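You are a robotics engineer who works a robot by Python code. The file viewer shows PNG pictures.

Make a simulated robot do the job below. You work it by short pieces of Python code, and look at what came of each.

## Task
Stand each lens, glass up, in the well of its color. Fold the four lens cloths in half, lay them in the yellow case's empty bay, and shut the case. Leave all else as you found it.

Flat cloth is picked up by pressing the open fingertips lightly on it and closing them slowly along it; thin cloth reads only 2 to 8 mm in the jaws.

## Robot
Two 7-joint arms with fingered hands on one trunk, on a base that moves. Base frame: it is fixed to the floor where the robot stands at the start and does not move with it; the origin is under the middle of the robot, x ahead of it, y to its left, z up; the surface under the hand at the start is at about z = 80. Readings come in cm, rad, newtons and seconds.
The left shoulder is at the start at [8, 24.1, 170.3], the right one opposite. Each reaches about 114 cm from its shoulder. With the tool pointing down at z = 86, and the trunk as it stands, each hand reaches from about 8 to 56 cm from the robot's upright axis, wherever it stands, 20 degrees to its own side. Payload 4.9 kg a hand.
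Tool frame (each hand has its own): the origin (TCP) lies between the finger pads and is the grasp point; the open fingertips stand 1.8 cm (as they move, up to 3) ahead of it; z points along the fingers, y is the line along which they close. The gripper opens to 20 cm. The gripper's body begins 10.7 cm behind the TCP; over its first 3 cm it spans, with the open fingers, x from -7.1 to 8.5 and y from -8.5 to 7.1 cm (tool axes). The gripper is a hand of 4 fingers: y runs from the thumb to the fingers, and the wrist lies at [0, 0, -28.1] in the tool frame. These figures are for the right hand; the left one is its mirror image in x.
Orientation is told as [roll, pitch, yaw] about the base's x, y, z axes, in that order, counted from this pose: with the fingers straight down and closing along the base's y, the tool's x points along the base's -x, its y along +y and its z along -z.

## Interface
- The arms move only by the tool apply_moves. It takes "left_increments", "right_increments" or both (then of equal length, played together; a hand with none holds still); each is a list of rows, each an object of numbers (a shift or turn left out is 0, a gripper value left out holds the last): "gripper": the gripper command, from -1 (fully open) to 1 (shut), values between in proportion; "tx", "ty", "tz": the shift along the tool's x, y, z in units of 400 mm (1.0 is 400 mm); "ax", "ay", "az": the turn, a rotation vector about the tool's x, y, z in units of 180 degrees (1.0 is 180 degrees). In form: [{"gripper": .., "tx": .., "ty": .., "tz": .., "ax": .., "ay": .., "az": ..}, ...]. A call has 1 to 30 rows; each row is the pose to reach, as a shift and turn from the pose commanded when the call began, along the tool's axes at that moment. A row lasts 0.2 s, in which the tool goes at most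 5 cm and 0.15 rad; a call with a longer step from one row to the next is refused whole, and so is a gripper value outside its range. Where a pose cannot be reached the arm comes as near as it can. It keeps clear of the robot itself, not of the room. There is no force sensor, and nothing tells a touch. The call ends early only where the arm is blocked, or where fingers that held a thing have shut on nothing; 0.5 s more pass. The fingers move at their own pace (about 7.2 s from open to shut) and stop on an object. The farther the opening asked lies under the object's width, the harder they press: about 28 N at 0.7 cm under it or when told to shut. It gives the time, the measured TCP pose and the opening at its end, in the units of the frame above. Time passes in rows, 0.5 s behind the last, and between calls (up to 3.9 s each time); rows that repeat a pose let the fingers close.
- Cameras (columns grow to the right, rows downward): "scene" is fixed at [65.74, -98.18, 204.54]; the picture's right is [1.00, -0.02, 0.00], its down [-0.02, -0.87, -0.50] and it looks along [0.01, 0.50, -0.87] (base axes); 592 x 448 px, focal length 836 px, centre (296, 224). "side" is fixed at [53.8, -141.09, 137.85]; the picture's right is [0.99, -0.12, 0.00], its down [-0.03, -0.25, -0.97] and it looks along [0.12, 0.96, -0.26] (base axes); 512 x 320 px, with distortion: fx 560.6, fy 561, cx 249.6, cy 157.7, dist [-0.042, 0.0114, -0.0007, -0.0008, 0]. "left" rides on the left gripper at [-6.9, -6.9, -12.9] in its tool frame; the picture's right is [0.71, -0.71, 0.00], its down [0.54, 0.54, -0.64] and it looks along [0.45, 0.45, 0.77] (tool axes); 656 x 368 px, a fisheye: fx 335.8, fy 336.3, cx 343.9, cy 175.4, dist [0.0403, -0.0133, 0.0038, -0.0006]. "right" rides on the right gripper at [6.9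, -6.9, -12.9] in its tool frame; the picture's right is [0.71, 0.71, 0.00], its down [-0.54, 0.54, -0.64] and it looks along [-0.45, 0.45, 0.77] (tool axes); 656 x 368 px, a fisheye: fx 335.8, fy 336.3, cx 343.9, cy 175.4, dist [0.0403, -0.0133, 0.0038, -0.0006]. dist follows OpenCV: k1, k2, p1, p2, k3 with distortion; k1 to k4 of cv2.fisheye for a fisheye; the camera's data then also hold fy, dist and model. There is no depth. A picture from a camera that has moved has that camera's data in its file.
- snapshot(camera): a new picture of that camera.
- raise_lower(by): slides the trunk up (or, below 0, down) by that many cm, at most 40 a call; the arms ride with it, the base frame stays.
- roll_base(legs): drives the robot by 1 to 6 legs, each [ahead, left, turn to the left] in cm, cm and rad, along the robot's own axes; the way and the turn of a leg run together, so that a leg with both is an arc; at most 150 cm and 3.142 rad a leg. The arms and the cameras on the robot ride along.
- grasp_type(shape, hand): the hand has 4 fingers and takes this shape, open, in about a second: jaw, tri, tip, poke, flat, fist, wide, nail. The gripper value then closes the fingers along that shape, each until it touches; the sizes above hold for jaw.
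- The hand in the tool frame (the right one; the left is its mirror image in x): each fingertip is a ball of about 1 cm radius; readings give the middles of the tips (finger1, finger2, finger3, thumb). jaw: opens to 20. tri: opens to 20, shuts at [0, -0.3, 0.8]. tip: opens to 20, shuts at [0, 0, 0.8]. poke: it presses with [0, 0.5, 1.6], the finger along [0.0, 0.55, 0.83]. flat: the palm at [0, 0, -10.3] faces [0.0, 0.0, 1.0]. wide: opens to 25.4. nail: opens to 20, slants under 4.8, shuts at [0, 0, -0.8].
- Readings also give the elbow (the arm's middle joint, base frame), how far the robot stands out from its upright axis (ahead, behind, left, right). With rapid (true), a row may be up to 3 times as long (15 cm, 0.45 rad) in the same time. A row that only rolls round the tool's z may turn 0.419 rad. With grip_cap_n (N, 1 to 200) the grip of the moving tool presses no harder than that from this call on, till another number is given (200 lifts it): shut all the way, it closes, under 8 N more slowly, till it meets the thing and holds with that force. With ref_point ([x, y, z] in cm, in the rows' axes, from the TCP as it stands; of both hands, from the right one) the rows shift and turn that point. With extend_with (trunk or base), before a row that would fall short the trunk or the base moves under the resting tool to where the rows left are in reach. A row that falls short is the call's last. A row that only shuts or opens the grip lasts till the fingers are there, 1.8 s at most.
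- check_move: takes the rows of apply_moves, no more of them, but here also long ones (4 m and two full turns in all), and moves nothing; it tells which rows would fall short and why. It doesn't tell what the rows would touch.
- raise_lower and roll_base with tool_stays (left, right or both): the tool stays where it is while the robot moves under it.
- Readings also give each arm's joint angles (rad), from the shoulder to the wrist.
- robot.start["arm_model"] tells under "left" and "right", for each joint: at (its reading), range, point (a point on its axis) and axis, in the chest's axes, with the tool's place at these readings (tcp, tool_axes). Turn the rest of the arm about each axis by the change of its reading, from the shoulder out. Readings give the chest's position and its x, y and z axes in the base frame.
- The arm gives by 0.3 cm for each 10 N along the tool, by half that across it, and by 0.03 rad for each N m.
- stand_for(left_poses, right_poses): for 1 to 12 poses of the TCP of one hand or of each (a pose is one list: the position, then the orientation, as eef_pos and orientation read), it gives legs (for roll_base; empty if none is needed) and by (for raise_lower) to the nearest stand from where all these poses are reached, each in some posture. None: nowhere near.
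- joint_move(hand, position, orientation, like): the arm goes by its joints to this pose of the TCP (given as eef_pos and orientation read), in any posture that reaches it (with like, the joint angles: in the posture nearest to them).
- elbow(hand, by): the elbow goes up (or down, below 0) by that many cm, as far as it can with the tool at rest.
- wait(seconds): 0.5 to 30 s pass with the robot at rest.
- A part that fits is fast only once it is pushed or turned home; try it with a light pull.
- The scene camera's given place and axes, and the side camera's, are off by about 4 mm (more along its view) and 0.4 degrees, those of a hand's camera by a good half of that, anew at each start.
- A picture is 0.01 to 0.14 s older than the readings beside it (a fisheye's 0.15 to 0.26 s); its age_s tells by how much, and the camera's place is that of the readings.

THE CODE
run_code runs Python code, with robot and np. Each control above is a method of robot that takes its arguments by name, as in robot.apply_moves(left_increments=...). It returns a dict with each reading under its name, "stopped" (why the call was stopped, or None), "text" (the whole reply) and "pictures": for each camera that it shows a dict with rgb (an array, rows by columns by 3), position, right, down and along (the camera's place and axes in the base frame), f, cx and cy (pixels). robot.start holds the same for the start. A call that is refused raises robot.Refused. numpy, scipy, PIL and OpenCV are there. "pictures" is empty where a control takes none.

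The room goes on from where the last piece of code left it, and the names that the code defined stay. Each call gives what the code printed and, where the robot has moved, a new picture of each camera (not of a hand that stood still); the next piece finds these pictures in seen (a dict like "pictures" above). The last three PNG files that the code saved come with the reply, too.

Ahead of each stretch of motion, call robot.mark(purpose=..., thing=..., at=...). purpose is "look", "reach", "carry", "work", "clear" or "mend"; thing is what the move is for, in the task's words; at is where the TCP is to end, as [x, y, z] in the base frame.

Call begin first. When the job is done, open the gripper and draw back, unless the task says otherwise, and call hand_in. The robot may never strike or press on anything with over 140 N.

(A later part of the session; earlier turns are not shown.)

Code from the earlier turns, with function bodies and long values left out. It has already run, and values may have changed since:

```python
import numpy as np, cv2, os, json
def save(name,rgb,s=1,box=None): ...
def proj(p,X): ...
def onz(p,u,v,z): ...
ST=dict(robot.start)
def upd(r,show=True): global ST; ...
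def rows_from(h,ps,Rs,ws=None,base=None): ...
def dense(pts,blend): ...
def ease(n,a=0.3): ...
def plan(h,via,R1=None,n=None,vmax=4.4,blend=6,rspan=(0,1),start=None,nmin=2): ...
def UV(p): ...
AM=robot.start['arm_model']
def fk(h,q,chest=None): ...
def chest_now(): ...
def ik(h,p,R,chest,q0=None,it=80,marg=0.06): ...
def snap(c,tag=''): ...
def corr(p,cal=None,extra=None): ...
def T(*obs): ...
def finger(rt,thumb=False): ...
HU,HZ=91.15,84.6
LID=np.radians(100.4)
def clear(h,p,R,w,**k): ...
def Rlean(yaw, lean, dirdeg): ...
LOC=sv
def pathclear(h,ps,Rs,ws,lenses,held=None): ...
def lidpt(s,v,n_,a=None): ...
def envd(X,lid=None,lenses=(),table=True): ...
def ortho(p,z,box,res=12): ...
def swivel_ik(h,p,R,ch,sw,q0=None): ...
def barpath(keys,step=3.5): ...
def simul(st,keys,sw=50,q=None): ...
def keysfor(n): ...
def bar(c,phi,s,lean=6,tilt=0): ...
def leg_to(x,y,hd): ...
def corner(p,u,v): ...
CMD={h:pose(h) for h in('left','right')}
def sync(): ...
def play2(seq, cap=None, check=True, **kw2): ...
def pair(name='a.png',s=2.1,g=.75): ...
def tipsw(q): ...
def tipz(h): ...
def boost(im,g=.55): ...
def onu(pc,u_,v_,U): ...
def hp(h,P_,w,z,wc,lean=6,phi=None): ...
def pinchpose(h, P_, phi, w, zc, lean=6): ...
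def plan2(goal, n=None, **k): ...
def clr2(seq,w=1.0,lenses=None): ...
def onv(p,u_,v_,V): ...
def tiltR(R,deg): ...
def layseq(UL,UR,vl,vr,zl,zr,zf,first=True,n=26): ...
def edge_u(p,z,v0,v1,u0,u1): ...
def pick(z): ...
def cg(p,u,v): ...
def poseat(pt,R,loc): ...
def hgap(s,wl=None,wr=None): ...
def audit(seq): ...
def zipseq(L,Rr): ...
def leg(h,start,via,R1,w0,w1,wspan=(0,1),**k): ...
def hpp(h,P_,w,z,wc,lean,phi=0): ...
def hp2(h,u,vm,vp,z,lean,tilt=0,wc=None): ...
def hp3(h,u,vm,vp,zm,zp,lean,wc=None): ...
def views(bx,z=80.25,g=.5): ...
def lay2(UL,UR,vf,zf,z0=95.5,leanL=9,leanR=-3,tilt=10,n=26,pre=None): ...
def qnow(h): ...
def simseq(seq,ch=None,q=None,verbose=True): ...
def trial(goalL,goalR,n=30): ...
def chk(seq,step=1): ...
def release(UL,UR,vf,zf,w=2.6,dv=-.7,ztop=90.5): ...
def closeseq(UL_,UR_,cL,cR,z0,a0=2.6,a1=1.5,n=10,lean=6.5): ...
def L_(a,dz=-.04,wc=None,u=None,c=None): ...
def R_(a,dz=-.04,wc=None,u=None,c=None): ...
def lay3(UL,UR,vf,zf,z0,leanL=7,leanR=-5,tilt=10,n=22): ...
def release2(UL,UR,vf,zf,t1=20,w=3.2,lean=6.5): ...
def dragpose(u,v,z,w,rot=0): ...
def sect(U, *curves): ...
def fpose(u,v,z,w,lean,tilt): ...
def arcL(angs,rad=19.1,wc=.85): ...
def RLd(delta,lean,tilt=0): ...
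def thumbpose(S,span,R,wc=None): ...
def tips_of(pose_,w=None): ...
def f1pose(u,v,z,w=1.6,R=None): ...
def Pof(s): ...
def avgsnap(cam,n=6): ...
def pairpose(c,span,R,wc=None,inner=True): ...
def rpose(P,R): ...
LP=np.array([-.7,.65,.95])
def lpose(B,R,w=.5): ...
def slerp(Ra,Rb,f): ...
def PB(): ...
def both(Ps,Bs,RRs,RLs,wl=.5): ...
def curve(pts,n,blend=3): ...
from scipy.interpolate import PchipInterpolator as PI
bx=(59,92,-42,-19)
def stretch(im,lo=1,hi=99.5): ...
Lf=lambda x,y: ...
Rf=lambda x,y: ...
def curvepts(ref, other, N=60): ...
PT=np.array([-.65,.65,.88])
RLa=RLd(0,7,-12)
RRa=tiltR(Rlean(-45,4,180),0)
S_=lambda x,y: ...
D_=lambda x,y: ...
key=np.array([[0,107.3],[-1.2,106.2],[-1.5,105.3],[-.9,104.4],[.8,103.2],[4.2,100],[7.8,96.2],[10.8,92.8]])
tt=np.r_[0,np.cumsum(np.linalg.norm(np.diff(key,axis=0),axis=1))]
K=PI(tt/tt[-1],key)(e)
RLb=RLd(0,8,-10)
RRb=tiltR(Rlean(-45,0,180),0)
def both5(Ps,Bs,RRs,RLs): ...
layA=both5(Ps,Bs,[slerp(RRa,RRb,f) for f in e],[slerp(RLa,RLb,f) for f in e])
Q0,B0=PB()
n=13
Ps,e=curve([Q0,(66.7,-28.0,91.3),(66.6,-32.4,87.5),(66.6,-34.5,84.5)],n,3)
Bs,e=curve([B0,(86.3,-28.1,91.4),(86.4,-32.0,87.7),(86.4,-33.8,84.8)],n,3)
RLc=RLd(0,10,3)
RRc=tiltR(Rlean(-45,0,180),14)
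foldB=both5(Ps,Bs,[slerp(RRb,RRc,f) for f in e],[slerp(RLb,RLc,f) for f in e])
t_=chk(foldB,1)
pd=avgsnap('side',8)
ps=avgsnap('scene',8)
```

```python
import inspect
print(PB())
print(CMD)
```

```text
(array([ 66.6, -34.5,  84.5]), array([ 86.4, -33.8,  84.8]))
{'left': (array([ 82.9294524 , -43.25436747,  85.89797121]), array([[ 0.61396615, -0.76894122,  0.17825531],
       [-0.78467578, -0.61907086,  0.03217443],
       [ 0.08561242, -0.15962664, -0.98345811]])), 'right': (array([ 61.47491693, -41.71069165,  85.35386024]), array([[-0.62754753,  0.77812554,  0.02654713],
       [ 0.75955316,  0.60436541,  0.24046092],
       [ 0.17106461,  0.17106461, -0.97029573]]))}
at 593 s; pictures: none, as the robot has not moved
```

```python
pair('a.png',1.6)
save('c.png',snap('scene')['rgb'],2)
print(PT,LP)
P0,B0=PB()
prof=[(0,0,1.3),(0.2,.05,2.2),(.6,.2,2.8),(1.2,.5,3),(1.8,1,3),(2.3,1.8,3),(2.5,3,3),(2.5,5,3)]
seq=[]
for dv,dz,w in prof:
    d=np.array([0,-dv,dz])
    seq.append({'right':rpose(P0+d,RRc)[:2]+(w,),'left':lpose(B0+d,RLc,w)})
audit(seq)
for s in seq: print([ (h,clear(h,*s[h],lenses=LOC)) for h in s])
print(chk(seq))
print(ST['right_fingertips'],ST['left_fingertips'])
for h in ('right','left'):
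    print(h,{k:UV(np.array(v)).round(1) for k,v in ST[h+'_fingertips'].items()})
```

```text
[-0.65  0.65  0.88] [-0.7   0.65  0.95]
right (0.53, 'case', 3) | left (0.63, 'case', 2) | hands 7.7 3 rows 8 step 2.0 0.0
[('right', {'wall': 32.55, 'table': 3.25, 'case': 1.6, 'lid': 20.5, 'green': 8.05, 'pink': 4.9, 'yellow': 12.37, 'red': 13.99, 'white': 11.89, 'purple': 4.08, 'blue': 18.38, 'orange': 14.04}), ('left', {'wall': 12.22, 'table': 3.81, 'case': 0.97, 'lid': 1.14, 'green': 5.59, 'pink': 16.77, 'yellow': 21.36, 'red': 5.39, 'white': 16.41, 'purple': 10.35, 'blue': 13.09, 'orange': 13.32})]
[('right', {'wall': 32.55, 'table': 3.22, 'case': 1.15, 'lid': 20.2, 'green': 7.52, 'pink': 4.65, 'yellow': 11.97, 'red': 13.52, 'white': 11.36, 'purple': 3.54, 'blue': 17.85, 'orange': 13.49}), ('left', {'wall': 11.93, 'table': 3.78, 'case': 0.72, 'lid': 0.95, 'green': 5.04, 'pink': 16.29, 'yellow': 20.8, 'red': 5.1, 'white': 15.83, 'purple': 9.82, 'blue': 12.68, 'orange': 12.77})]
[('right', {'wall': 32.55, 'table': 3.32, 'case': 0.71, 'lid': 20.05, 'green': 7.1, 'pink': 4.38, 'yellow': 11.5, 'red': 13.18, 'white': 10.8, 'purple': 3.05, 'blue': 17.35, 'orange': 12.93}), ('left', {'wall': 11.76, 'table': 3.88, 'case': 0.63, 'lid': 0.85, 'green': 4.52, 'pink': 15.94, 'yellow': 20.32, 'red': 4.74, 'white': 15.29, 'purple': 9.39, 'blue': 12.2, 'orange': 12.21})]
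[('right', {'wall': 32.52, 'table': 3.6, 'case': 0.53, 'lid': 20.05, 'green': 6.78, 'pink': 4.05, 'yellow': 10.98, 'red': 12.95, 'white': 10.22, 'purple': 2.66, 'blue': 16.92, 'orange': 12.4}), ('left', {'wall': 11.71, 'table': 4.16, 'case': 0.78, 'lid': 0.96, 'green': 4.06, 'pink': 15.71, 'yellow': 19.9, 'red': 4.23, 'white': 14.78, 'purple': 9.07, 'blue': 11.64, 'orange': 11.62})]
[('right', {'wall': 32.52, 'table': 4.1, 'case': 0.66, 'lid': 20.14, 'green': 6.64, 'pink': 3.78, 'yellow': 10.57, 'red': 12.85, 'white': 9.76, 'purple': 2.56, 'blue': 16.6, 'orange': 12.0}), ('left', {'wall': 11.71, 'table': 4.66, 'case': 1.17, 'lid': 1.21, 'green': 3.84, 'pink': 15.62, 'yellow': 19.62, 'red': 3.78, 'white': 14.41, 'purple': 8.92, 'blue': 11.18, 'orange': 11.16})]
[('right', {'wall': 32.52, 'table': 4.9, 'case': 1.0, 'lid': 20.31, 'green': 6.71, 'pink': 3.71, 'yellow': 10.4, 'red': 12.85, 'white': 9.55, 'purple': 2.76, 'blue': 16.42, 'orange': 11.78}), ('left', {'wall': 11.71, 'table': 5.46, 'case': 1.86, 'lid': 1.62, 'green': 3.99, 'pink': 15.68, 'yellow': 19.5, 'red': 3.46, 'white': 14.23, 'purple': 9.0, 'blue': 10.92, 'orange': 10.92})]
[('right', {'wall': 32.52, 'table': 6.1, 'case': 1.89, 'lid': 20.61, 'green': 7.16, 'pink': 4.12, 'yellow': 10.73, 'red': 13.08, 'white': 9.85, 'purple': 3.38, 'blue': 16.53, 'orange': 11.98}), ('left', {'wall': 11.71, 'table': 6.66, 'case': 2.69, 'lid': 2.42, 'green': 4.58, 'pink': 16.01, 'yellow': 19.7, 'red': 3.53, 'white': 14.47, 'purple': 9.47, 'blue': 11.14, 'orange': 11.18})]
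[('right', {'wall': 32.52, 'table': 8.1, 'case': 3.77, 'lid': 21.24, 'green': 8.31, 'pink': 5.37, 'yellow': 11.78, 'red': 13.73, 'white': 10.89, 'purple': 4.66, 'blue': 17.09, 'orange': 12.78}), ('left', {'wall': 11.71, 'table': 8.66, 'case': 4.5, 'lid': 4.12, 'green': 5.77, 'pink': 16.8, 'yellow': 20.38, 'red': 4.39, 'white': 15.3, 'purple': 10.61, 'blue': 11.76, 'orange': 12.13})]
every row is in reach
left fingertips at the last pose, as now bent (base frame): [[82.1, -44.8, 90.0], [81.9, -46.4, 89.9], [83.6, -46.7, 90.1], [83.8, -44.9, 90.3]]
right fingertips at the last pose, as now bent (base frame): [[60.5, -43.0, 89.9], [62.2, -43.3, 90.0], [61.9, -45.1, 89.6], [60.2, -44.8, 89.4]]
[[1.4, 0.11, 0.69], [-0.01, 1.37, 0.62], [-1.25, -0.15, 0.55], [-0.09, -1.26, 0.78]] [[-1.2, 0.05, 0.78], [-0.02, 1.18, 0.77], [1.34, 0.02, 0.89], [-0.03, -1.24, 0.86]]
Traceback (most recent call last):
  File "code199", line 15, in <module>
    print(h,{k:UV(np.array(v)).round(1) for k,v in ST[h+'_fingertips'].items()})
                                                   ^^^^^^^^^^^^^^^^^^^^^^^^^
AttributeError: 'list' object has no attribute 'items'
at 600 s; pictures: scene, side, a.png, c.png
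```

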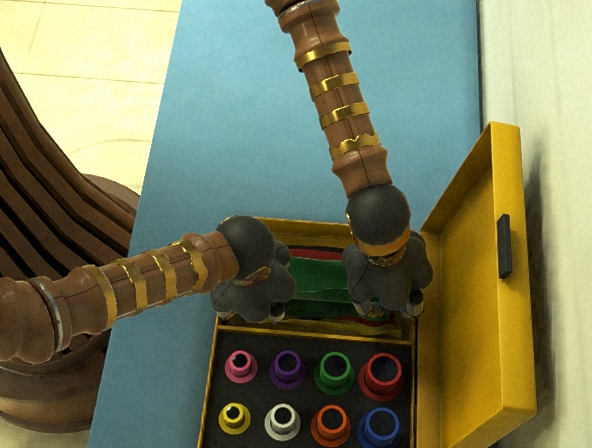

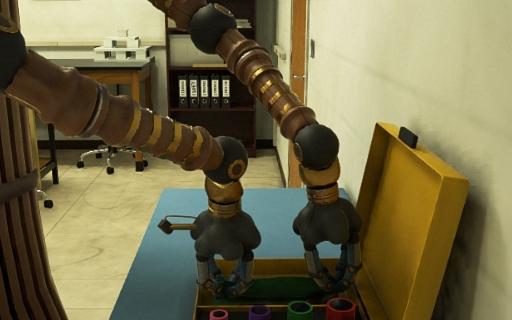

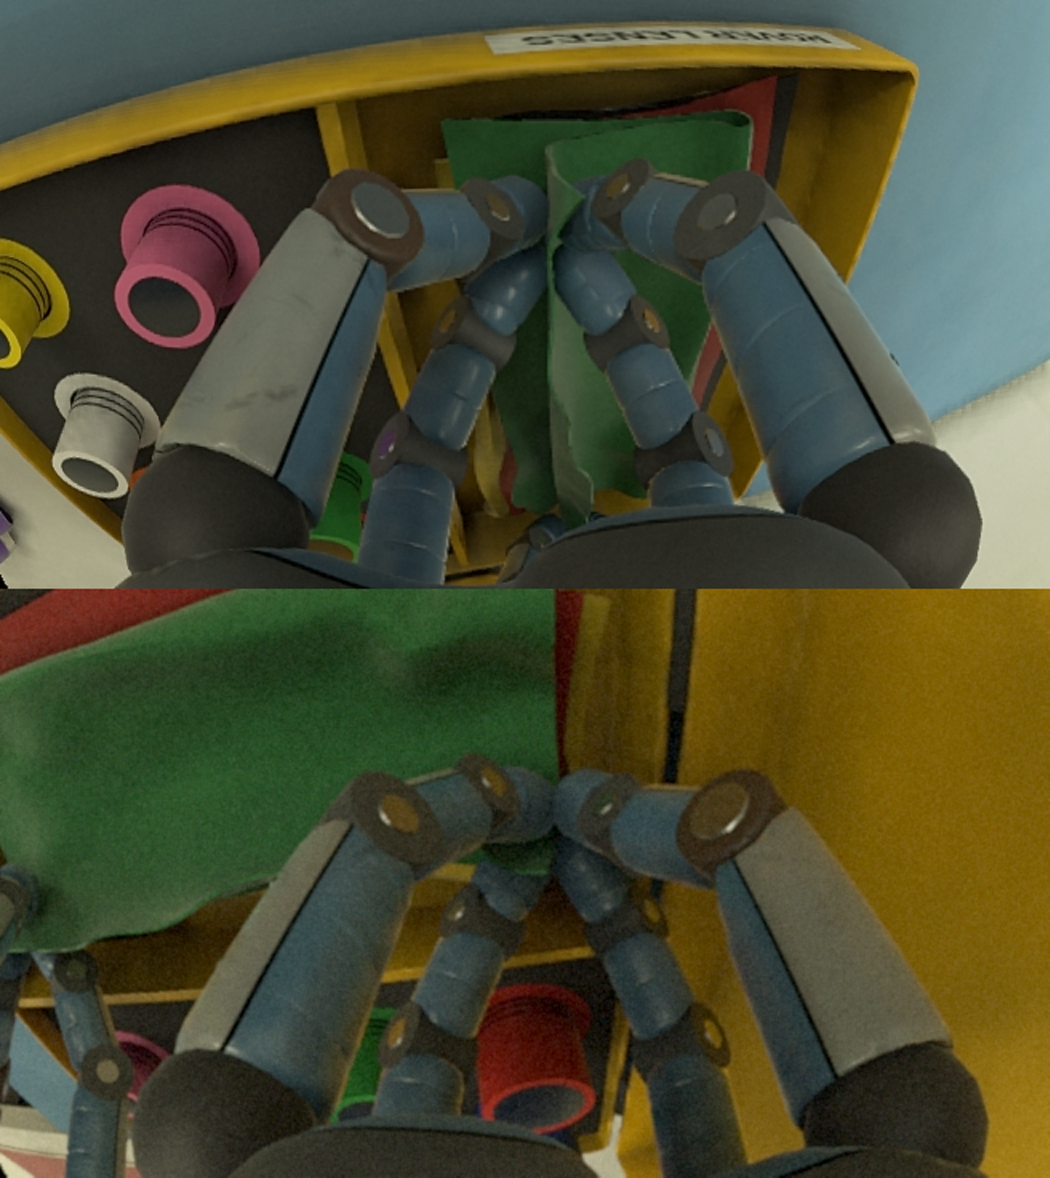

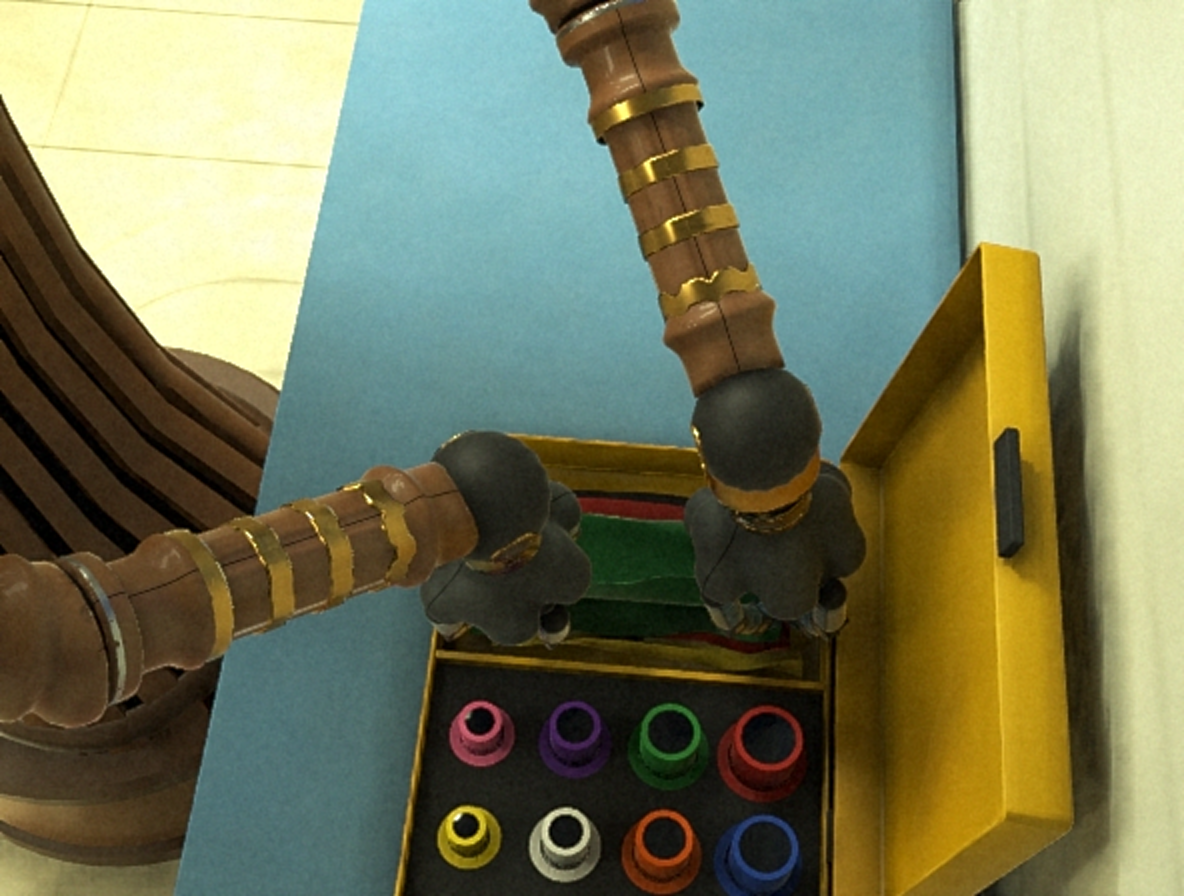

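```python
robot.mark(purpose='clear',thing='green lens cloth',at=list(map(float,seq[-1]['right'][0])))
play2(seq,cap=3)
pair('a.png',1.6)
```

```text
right t=602.9 uv=[ 65.6  -37.24  90.39] rpy=[  9.9   9.8 -50.3] w=2.94 err=[-0.08 -0.02  0.04] rot=[-0.1  0.   0.1] chest z 156.94
     [[2.45, -0.05, 0.82], [-0.02, 2.46, 0.7], [-2.56, -0.05, 0.78], [0.01, -2.49, 0.81]]
left t=602.9 uv=[ 87.2  -36.33  90.92] rpy=[ -9.3   4.9 128. ] w=2.89 err=[0.03 0.06 0.02] rot=[ 0.1 -0.  -0. ] chest z 156.94
     [[-2.54, 0.0, 0.81], [-0.03, 2.54, 0.76], [2.46, 0.01, 0.76], [0.03, -2.45, 0.73]]
at 603 s; pictures: scene, right, left, side, a.png
```

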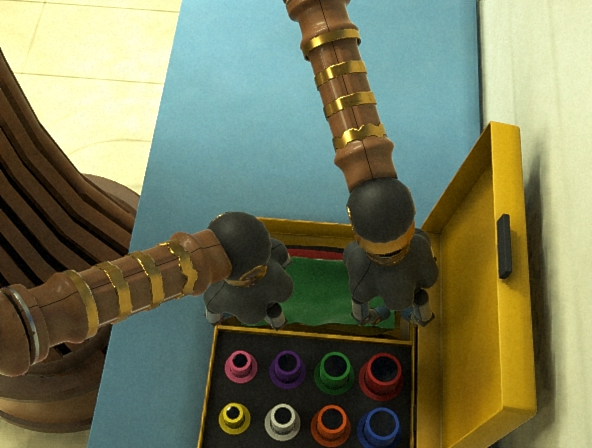

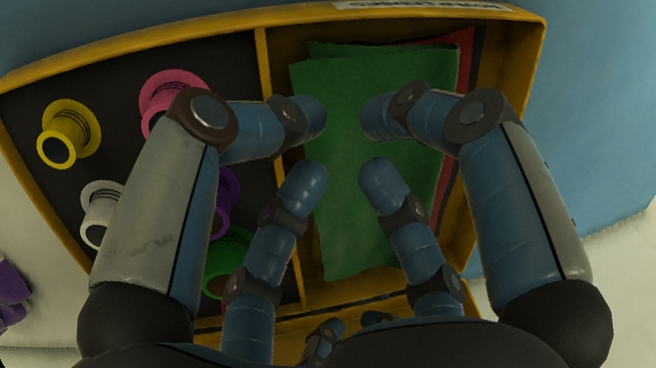

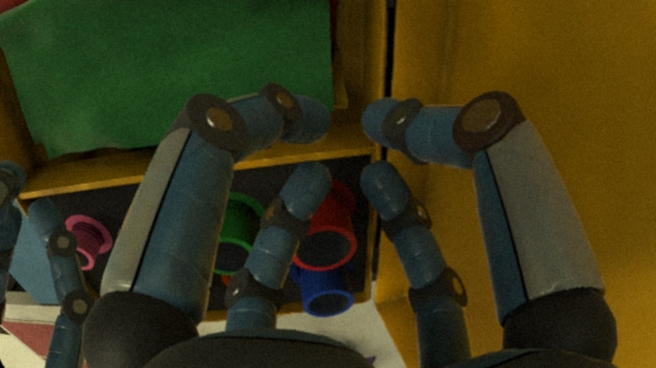

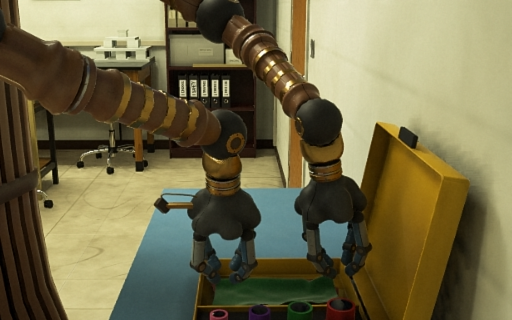

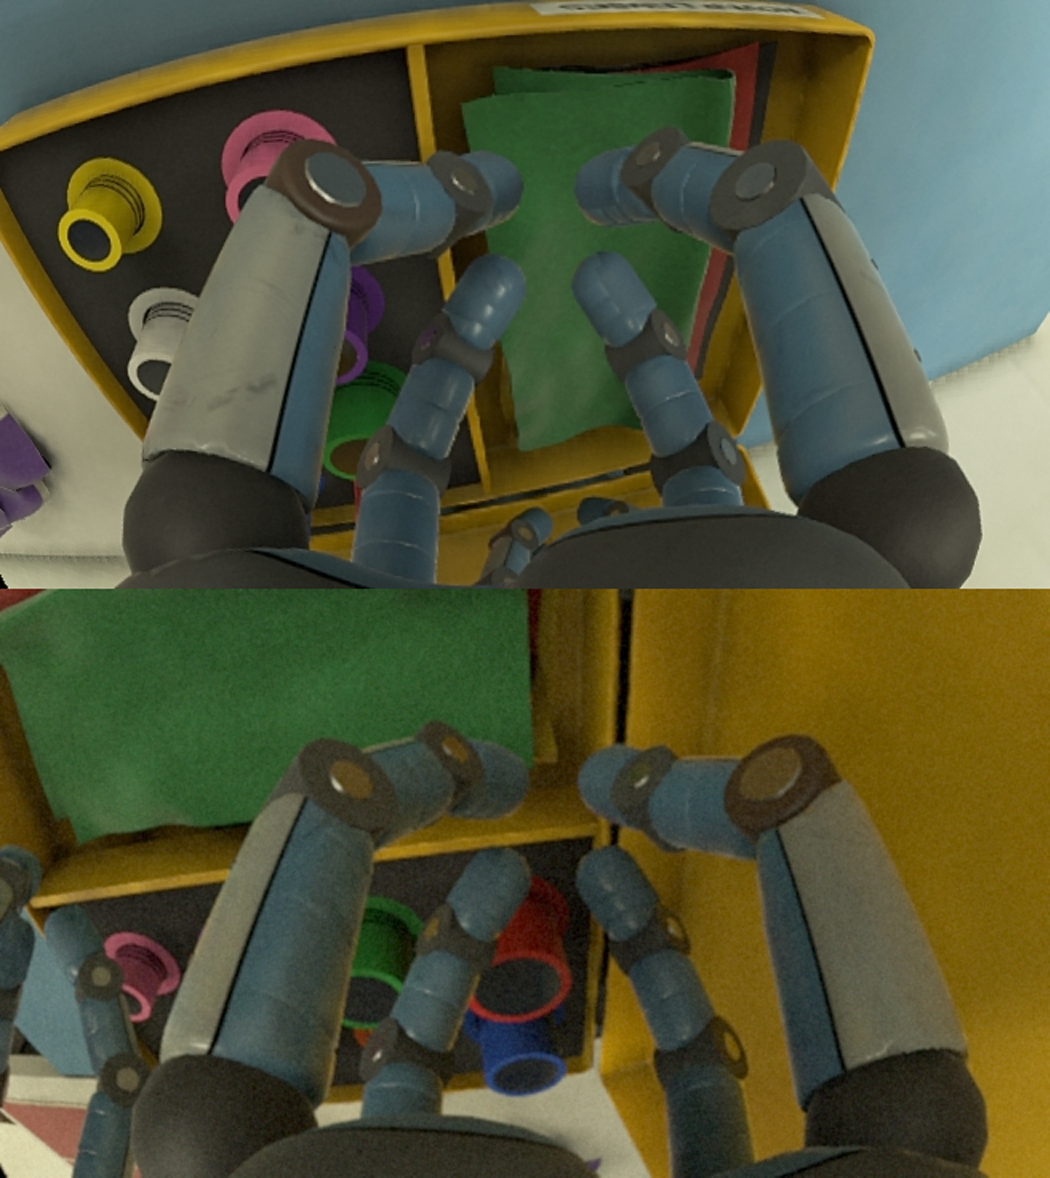

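```python
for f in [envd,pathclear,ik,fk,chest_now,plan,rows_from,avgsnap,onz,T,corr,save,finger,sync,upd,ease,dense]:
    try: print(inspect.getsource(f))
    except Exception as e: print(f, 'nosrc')
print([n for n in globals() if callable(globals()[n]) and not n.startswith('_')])
print(AM['right']['range'],qnow('right'),qnow('left'))
print(chest_now())
```

```text
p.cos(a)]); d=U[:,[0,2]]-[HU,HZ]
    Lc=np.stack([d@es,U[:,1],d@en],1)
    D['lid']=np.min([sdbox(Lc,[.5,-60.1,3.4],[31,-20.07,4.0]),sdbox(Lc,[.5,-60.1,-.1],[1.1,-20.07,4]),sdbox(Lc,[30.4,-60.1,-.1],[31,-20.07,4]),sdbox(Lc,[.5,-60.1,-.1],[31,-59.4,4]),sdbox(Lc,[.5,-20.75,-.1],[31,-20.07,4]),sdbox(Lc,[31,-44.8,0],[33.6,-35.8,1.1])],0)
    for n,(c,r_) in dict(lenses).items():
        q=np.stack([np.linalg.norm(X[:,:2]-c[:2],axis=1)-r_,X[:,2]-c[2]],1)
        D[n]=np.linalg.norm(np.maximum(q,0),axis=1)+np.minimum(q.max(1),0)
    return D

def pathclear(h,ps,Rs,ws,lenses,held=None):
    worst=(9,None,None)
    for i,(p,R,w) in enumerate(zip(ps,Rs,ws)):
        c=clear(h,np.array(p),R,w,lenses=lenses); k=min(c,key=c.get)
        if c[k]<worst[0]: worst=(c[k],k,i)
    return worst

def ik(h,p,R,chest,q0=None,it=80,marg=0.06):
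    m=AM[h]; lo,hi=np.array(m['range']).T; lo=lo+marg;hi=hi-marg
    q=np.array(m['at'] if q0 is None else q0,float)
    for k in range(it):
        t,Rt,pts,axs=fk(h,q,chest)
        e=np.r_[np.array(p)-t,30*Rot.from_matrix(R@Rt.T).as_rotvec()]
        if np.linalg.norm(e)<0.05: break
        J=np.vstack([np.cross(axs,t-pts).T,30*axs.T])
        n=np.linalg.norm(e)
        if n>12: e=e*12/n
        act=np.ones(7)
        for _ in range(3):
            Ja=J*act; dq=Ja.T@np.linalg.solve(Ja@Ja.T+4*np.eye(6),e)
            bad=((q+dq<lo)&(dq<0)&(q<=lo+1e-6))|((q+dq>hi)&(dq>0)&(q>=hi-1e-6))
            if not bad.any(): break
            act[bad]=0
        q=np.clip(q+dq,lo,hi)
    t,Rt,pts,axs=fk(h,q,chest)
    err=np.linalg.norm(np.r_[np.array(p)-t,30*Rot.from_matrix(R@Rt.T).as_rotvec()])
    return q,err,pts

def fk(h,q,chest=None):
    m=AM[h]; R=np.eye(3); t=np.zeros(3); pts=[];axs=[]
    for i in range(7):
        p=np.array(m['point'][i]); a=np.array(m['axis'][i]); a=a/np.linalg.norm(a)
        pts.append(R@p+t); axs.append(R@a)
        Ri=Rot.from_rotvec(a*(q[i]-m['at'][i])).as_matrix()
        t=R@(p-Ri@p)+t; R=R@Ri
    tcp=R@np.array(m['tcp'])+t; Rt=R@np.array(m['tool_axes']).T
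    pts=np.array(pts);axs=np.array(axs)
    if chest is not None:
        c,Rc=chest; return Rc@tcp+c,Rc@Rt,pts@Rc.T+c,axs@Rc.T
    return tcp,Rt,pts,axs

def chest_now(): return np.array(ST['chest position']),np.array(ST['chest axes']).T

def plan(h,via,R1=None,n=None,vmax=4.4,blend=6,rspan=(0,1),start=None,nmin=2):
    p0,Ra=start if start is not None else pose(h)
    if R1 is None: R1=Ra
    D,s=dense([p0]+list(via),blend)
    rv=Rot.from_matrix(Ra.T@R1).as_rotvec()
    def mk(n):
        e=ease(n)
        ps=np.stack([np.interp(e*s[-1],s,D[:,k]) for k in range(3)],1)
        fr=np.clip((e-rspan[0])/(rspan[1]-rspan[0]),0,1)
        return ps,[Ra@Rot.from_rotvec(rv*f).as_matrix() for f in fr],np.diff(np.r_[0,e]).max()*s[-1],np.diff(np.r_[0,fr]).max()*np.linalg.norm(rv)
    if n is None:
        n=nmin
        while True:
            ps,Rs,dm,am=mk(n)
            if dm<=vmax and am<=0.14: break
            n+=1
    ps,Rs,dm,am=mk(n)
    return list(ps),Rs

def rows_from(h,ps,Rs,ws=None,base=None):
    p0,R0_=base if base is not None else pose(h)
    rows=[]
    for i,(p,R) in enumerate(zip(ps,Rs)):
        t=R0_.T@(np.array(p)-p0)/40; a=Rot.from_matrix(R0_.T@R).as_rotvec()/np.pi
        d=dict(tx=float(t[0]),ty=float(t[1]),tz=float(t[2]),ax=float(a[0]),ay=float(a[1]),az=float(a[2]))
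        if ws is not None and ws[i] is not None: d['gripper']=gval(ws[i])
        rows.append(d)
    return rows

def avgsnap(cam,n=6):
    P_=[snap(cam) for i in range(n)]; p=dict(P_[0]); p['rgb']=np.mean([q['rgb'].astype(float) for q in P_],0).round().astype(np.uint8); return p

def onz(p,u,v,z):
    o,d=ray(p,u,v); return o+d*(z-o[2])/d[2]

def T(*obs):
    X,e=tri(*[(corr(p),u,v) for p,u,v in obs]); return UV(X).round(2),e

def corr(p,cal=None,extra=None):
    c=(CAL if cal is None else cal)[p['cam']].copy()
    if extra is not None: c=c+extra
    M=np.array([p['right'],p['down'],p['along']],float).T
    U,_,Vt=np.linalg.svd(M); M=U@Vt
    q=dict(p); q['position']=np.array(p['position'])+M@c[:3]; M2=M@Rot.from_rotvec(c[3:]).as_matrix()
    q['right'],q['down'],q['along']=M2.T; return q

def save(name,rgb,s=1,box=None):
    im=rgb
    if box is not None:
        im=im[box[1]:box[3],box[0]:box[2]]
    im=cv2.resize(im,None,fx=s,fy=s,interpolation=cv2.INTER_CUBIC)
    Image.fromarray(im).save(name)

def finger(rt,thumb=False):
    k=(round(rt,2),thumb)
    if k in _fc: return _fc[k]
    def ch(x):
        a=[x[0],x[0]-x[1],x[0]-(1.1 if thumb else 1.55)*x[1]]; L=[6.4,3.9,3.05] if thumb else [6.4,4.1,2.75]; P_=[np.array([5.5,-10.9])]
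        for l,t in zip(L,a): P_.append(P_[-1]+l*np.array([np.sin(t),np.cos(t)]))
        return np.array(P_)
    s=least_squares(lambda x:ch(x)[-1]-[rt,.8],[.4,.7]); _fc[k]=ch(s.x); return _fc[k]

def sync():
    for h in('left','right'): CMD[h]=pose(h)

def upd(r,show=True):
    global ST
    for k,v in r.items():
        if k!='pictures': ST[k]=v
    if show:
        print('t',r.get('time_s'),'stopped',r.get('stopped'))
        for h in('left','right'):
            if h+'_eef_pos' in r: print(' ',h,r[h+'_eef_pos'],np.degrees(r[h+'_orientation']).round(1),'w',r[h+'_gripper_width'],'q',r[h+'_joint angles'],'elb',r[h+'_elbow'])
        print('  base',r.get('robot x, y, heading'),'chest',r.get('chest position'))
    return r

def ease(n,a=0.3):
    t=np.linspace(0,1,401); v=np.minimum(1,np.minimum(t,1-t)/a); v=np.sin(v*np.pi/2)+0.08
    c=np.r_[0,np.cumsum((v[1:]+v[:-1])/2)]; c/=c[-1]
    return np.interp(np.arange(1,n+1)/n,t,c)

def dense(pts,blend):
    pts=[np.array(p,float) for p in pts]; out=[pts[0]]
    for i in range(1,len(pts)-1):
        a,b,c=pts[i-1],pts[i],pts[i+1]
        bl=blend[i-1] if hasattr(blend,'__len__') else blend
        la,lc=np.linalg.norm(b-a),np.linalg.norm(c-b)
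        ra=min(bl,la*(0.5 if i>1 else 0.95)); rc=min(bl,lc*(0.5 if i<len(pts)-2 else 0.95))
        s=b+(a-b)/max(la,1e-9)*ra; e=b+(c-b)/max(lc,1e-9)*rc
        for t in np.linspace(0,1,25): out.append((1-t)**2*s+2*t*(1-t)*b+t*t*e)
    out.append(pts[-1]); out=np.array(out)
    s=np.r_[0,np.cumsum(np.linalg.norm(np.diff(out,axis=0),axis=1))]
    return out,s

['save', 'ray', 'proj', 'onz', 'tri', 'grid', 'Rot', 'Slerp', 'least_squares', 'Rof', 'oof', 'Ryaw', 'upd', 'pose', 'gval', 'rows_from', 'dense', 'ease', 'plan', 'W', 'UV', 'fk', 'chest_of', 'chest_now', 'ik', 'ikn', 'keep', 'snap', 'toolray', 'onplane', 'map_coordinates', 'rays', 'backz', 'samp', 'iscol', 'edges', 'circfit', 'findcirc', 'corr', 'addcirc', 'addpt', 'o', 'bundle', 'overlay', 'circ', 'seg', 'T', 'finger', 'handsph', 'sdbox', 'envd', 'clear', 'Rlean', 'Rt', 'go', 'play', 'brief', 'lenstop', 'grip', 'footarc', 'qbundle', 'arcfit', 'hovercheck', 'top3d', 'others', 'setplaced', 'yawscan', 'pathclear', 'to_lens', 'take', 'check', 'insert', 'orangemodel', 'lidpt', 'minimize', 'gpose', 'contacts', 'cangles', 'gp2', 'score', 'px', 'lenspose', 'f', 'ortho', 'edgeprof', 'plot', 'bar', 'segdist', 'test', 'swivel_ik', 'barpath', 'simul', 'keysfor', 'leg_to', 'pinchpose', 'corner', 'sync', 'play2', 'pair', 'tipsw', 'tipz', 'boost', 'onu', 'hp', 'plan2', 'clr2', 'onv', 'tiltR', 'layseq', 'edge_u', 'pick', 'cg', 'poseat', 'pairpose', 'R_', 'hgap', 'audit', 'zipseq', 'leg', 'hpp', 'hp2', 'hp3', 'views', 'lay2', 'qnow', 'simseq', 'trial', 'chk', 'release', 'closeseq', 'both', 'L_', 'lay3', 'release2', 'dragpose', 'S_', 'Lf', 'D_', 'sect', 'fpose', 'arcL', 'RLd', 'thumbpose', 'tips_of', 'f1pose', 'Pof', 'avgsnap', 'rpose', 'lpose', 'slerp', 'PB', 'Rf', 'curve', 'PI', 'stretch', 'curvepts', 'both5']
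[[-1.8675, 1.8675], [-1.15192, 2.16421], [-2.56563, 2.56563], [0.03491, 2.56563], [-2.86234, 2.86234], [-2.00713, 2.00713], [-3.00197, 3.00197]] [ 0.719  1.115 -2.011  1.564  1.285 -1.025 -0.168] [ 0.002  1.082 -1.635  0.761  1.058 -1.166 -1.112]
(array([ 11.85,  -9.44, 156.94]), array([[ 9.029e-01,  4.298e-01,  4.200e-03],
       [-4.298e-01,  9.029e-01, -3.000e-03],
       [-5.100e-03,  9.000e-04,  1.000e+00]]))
at 603 s; pictures: none, as the robot has not moved
```

```python
PS=avgsnap('scene',6); PD=avgsnap('side',6)
def lidov(p,box,s,a=None,g=.7,tab=(31,33.5,-44.8,-35.8,0,1)):
    q=corr(p); im=(255*(p['rgb'][box[1]:box[3],box[0]:box[2]]/255.)**g).astype(np.uint8)
    im=cv2.resize(im,None,fx=s,fy=s,interpolation=cv2.INTER_CUBIC)
    for s_ in tab[:2]:
        for v in tab[2:4]:
            for n_ in tab[4:]:
                x=np.array(proj(q,lidpt(s_,v,n_,a))).ravel()
                cv2.circle(im,(int((x[0]-box[0]+.5)*s),int((x[1]-box[1]+.5)*s)),2,(255,0,0),-1)
    for s_ in (0,31):
        for v in (-60.1,-20.07):
            for n_ in (0,4):
                x=np.array(proj(q,lidpt(s_,v,n_,a))).ravel()
                if np.all(np.abs(x[:2])<5000): cv2.circle(im,(int((x[0]-box[0]+.5)*s),int((x[1]-box[1]+.5)*s)),2,(0,0,255),-1)
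    return im
save('a.png',lidov(PS,(470,190,550,300),9),1)
save('b.png',lidov(PD,(360,110,480,200),9),1)
```

```text
at 603 s; pictures: a.png, b.png
```

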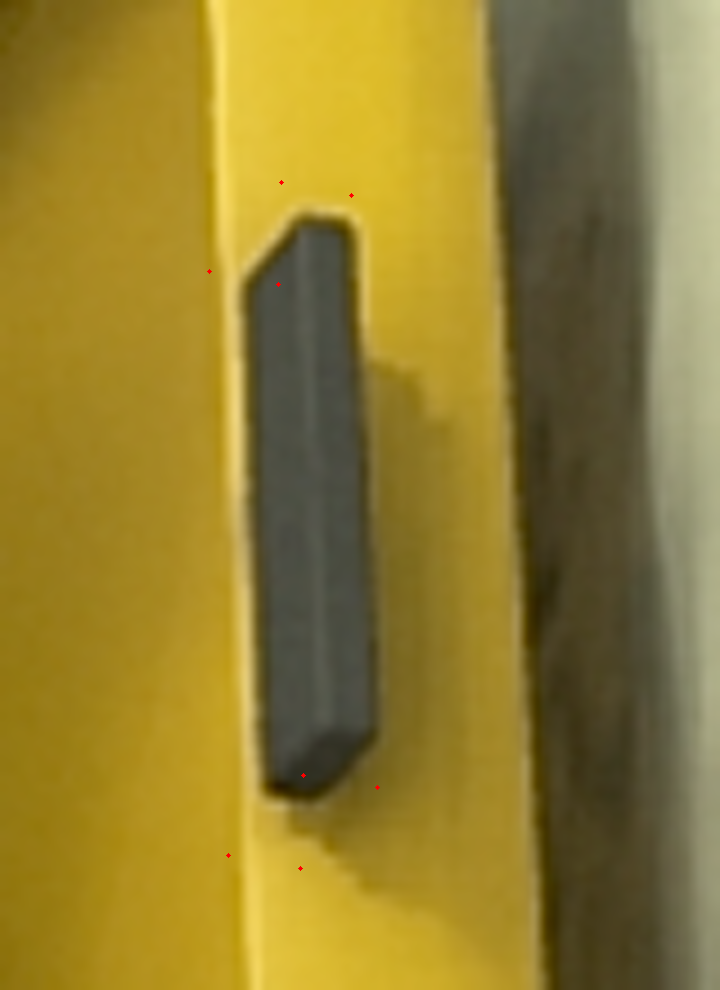

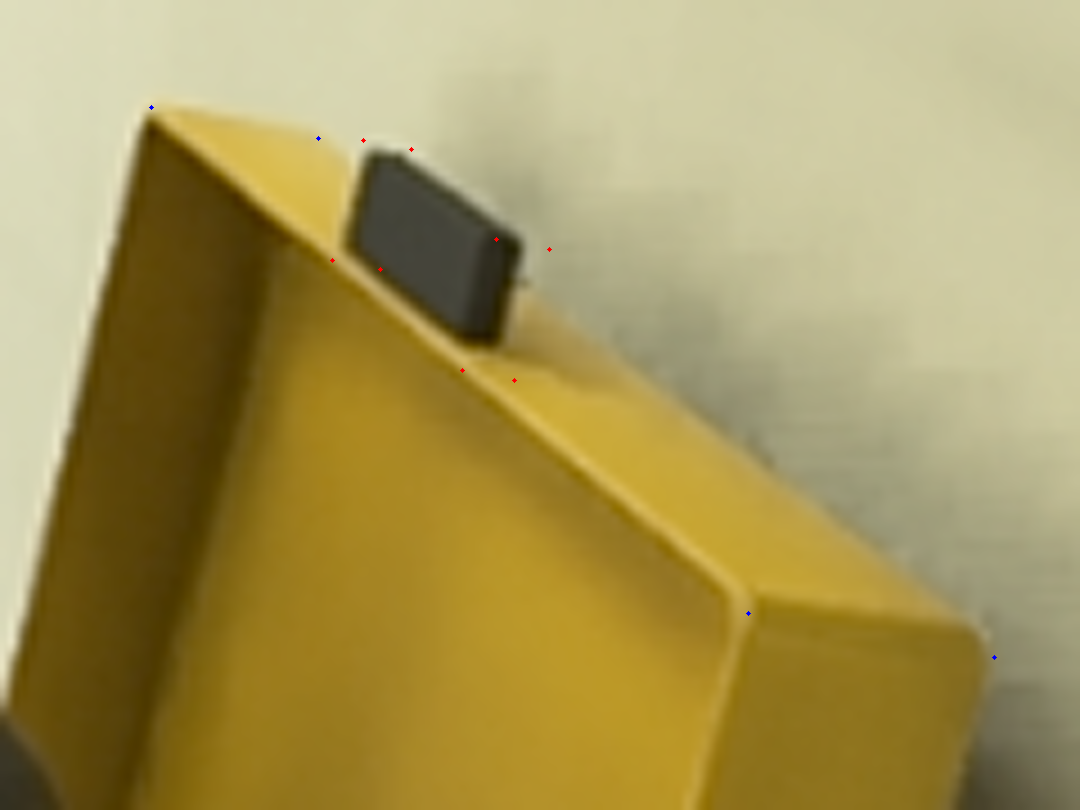

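```python
sc=[(245,285),(302,214),(354,221),(262,797),(325,728),(378,738),(312,802)]
sd=[(343,248),(368,148),(403,152),(462,343),(487,232),(525,238),(500,348)]
nm=['base f +v','tip f +v','tip b +v','base f -v','tip f -v','tip b -v','base b -v']
def tolid(X,a=None):
    a=LID if a is None else a
    d=np.array([X[0]-HU,X[2]-HZ]); return np.array([d@[-np.cos(a),np.sin(a)],X[1],d@[np.sin(a),np.cos(a)]]).round(2)
for n,a,b in zip(nm,sc,sd):
    X,e=T((PS,a[0]/9-.5+470,a[1]/9-.5+190),(PD,b[0]/9-.5+360,b[1]/9-.5+110)); print(n,X,e,tolid(X))
save('a.png',lidov(PS,(400,110,560,448),3.5),1)
save('b.png',lidov(PD,(330,110,490,320),5),1)
```

```text
base f +v [ 97.   -36.14 115.43] [0.15, 0.15] [ 31.38 -36.14   0.19]
tip f +v [ 97.34 -36.2  117.48] [0.14, 0.14] [ 33.46 -36.2    0.15]
tip b +v [ 98.05 -36.19 117.39] [0.14, 0.14] [ 33.5  -36.19   0.87]
base f -v [ 97.05 -44.04 115.42] [0.1, 0.1] [ 31.38 -44.04   0.24]
tip f -v [ 97.38 -44.04 117.52] [0.13, 0.13] [ 33.5  -44.04   0.18]
tip b -v [ 98.09 -44.06 117.42] [0.13, 0.13] [ 33.53 -44.06   0.9 ]
base b -v [ 97.75 -44.   115.32] [0.08, 0.08] [ 31.41 -44.     0.95]
at 603 s; pictures: a.png, b.png
```

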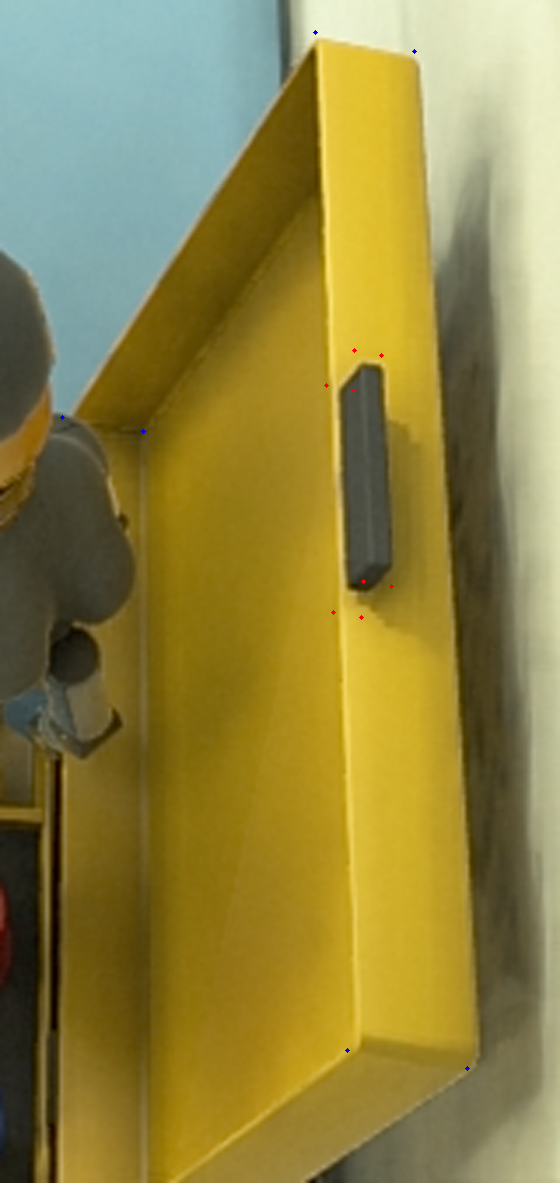

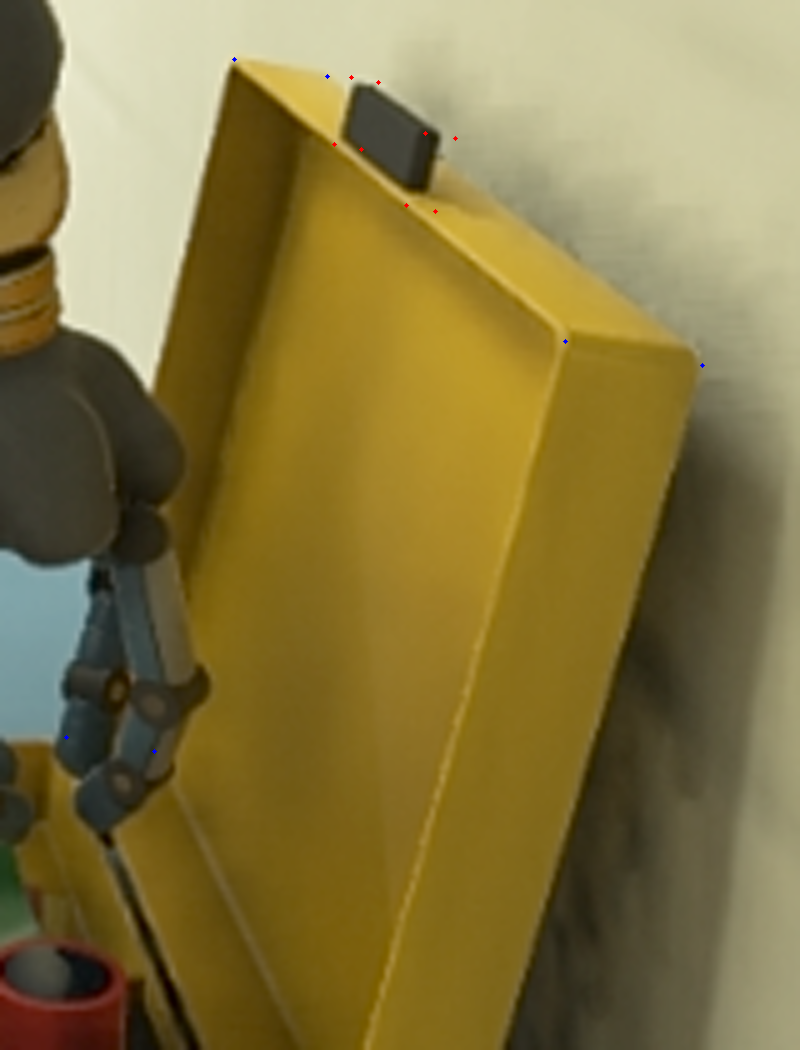

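```python
PR=avgsnap('right',4); PL=avgsnap('left',6)
save('a.png',(255*(PS['rgb']/255.)**.6).astype(np.uint8),7,(385,290,465,448))
save('b.png',(255*(PL['rgb']/255.)**.55).astype(np.uint8),3.2,(280,0,560,368))
def gridov(p,z,bx,res=30,g=.6):
    im=boost(ortho(p,z,bx,res),g); return im
save('c.png',np.hstack([gridov(p,84.55,(56,66,-62,-18),22) for p in (PR,PS)]+[gridov(p,84.55,(86,96,-62,-18),22) for p in (PL,PS)]),1)
```

```text
at 603 s; pictures: a.png, b.png, c.png
```

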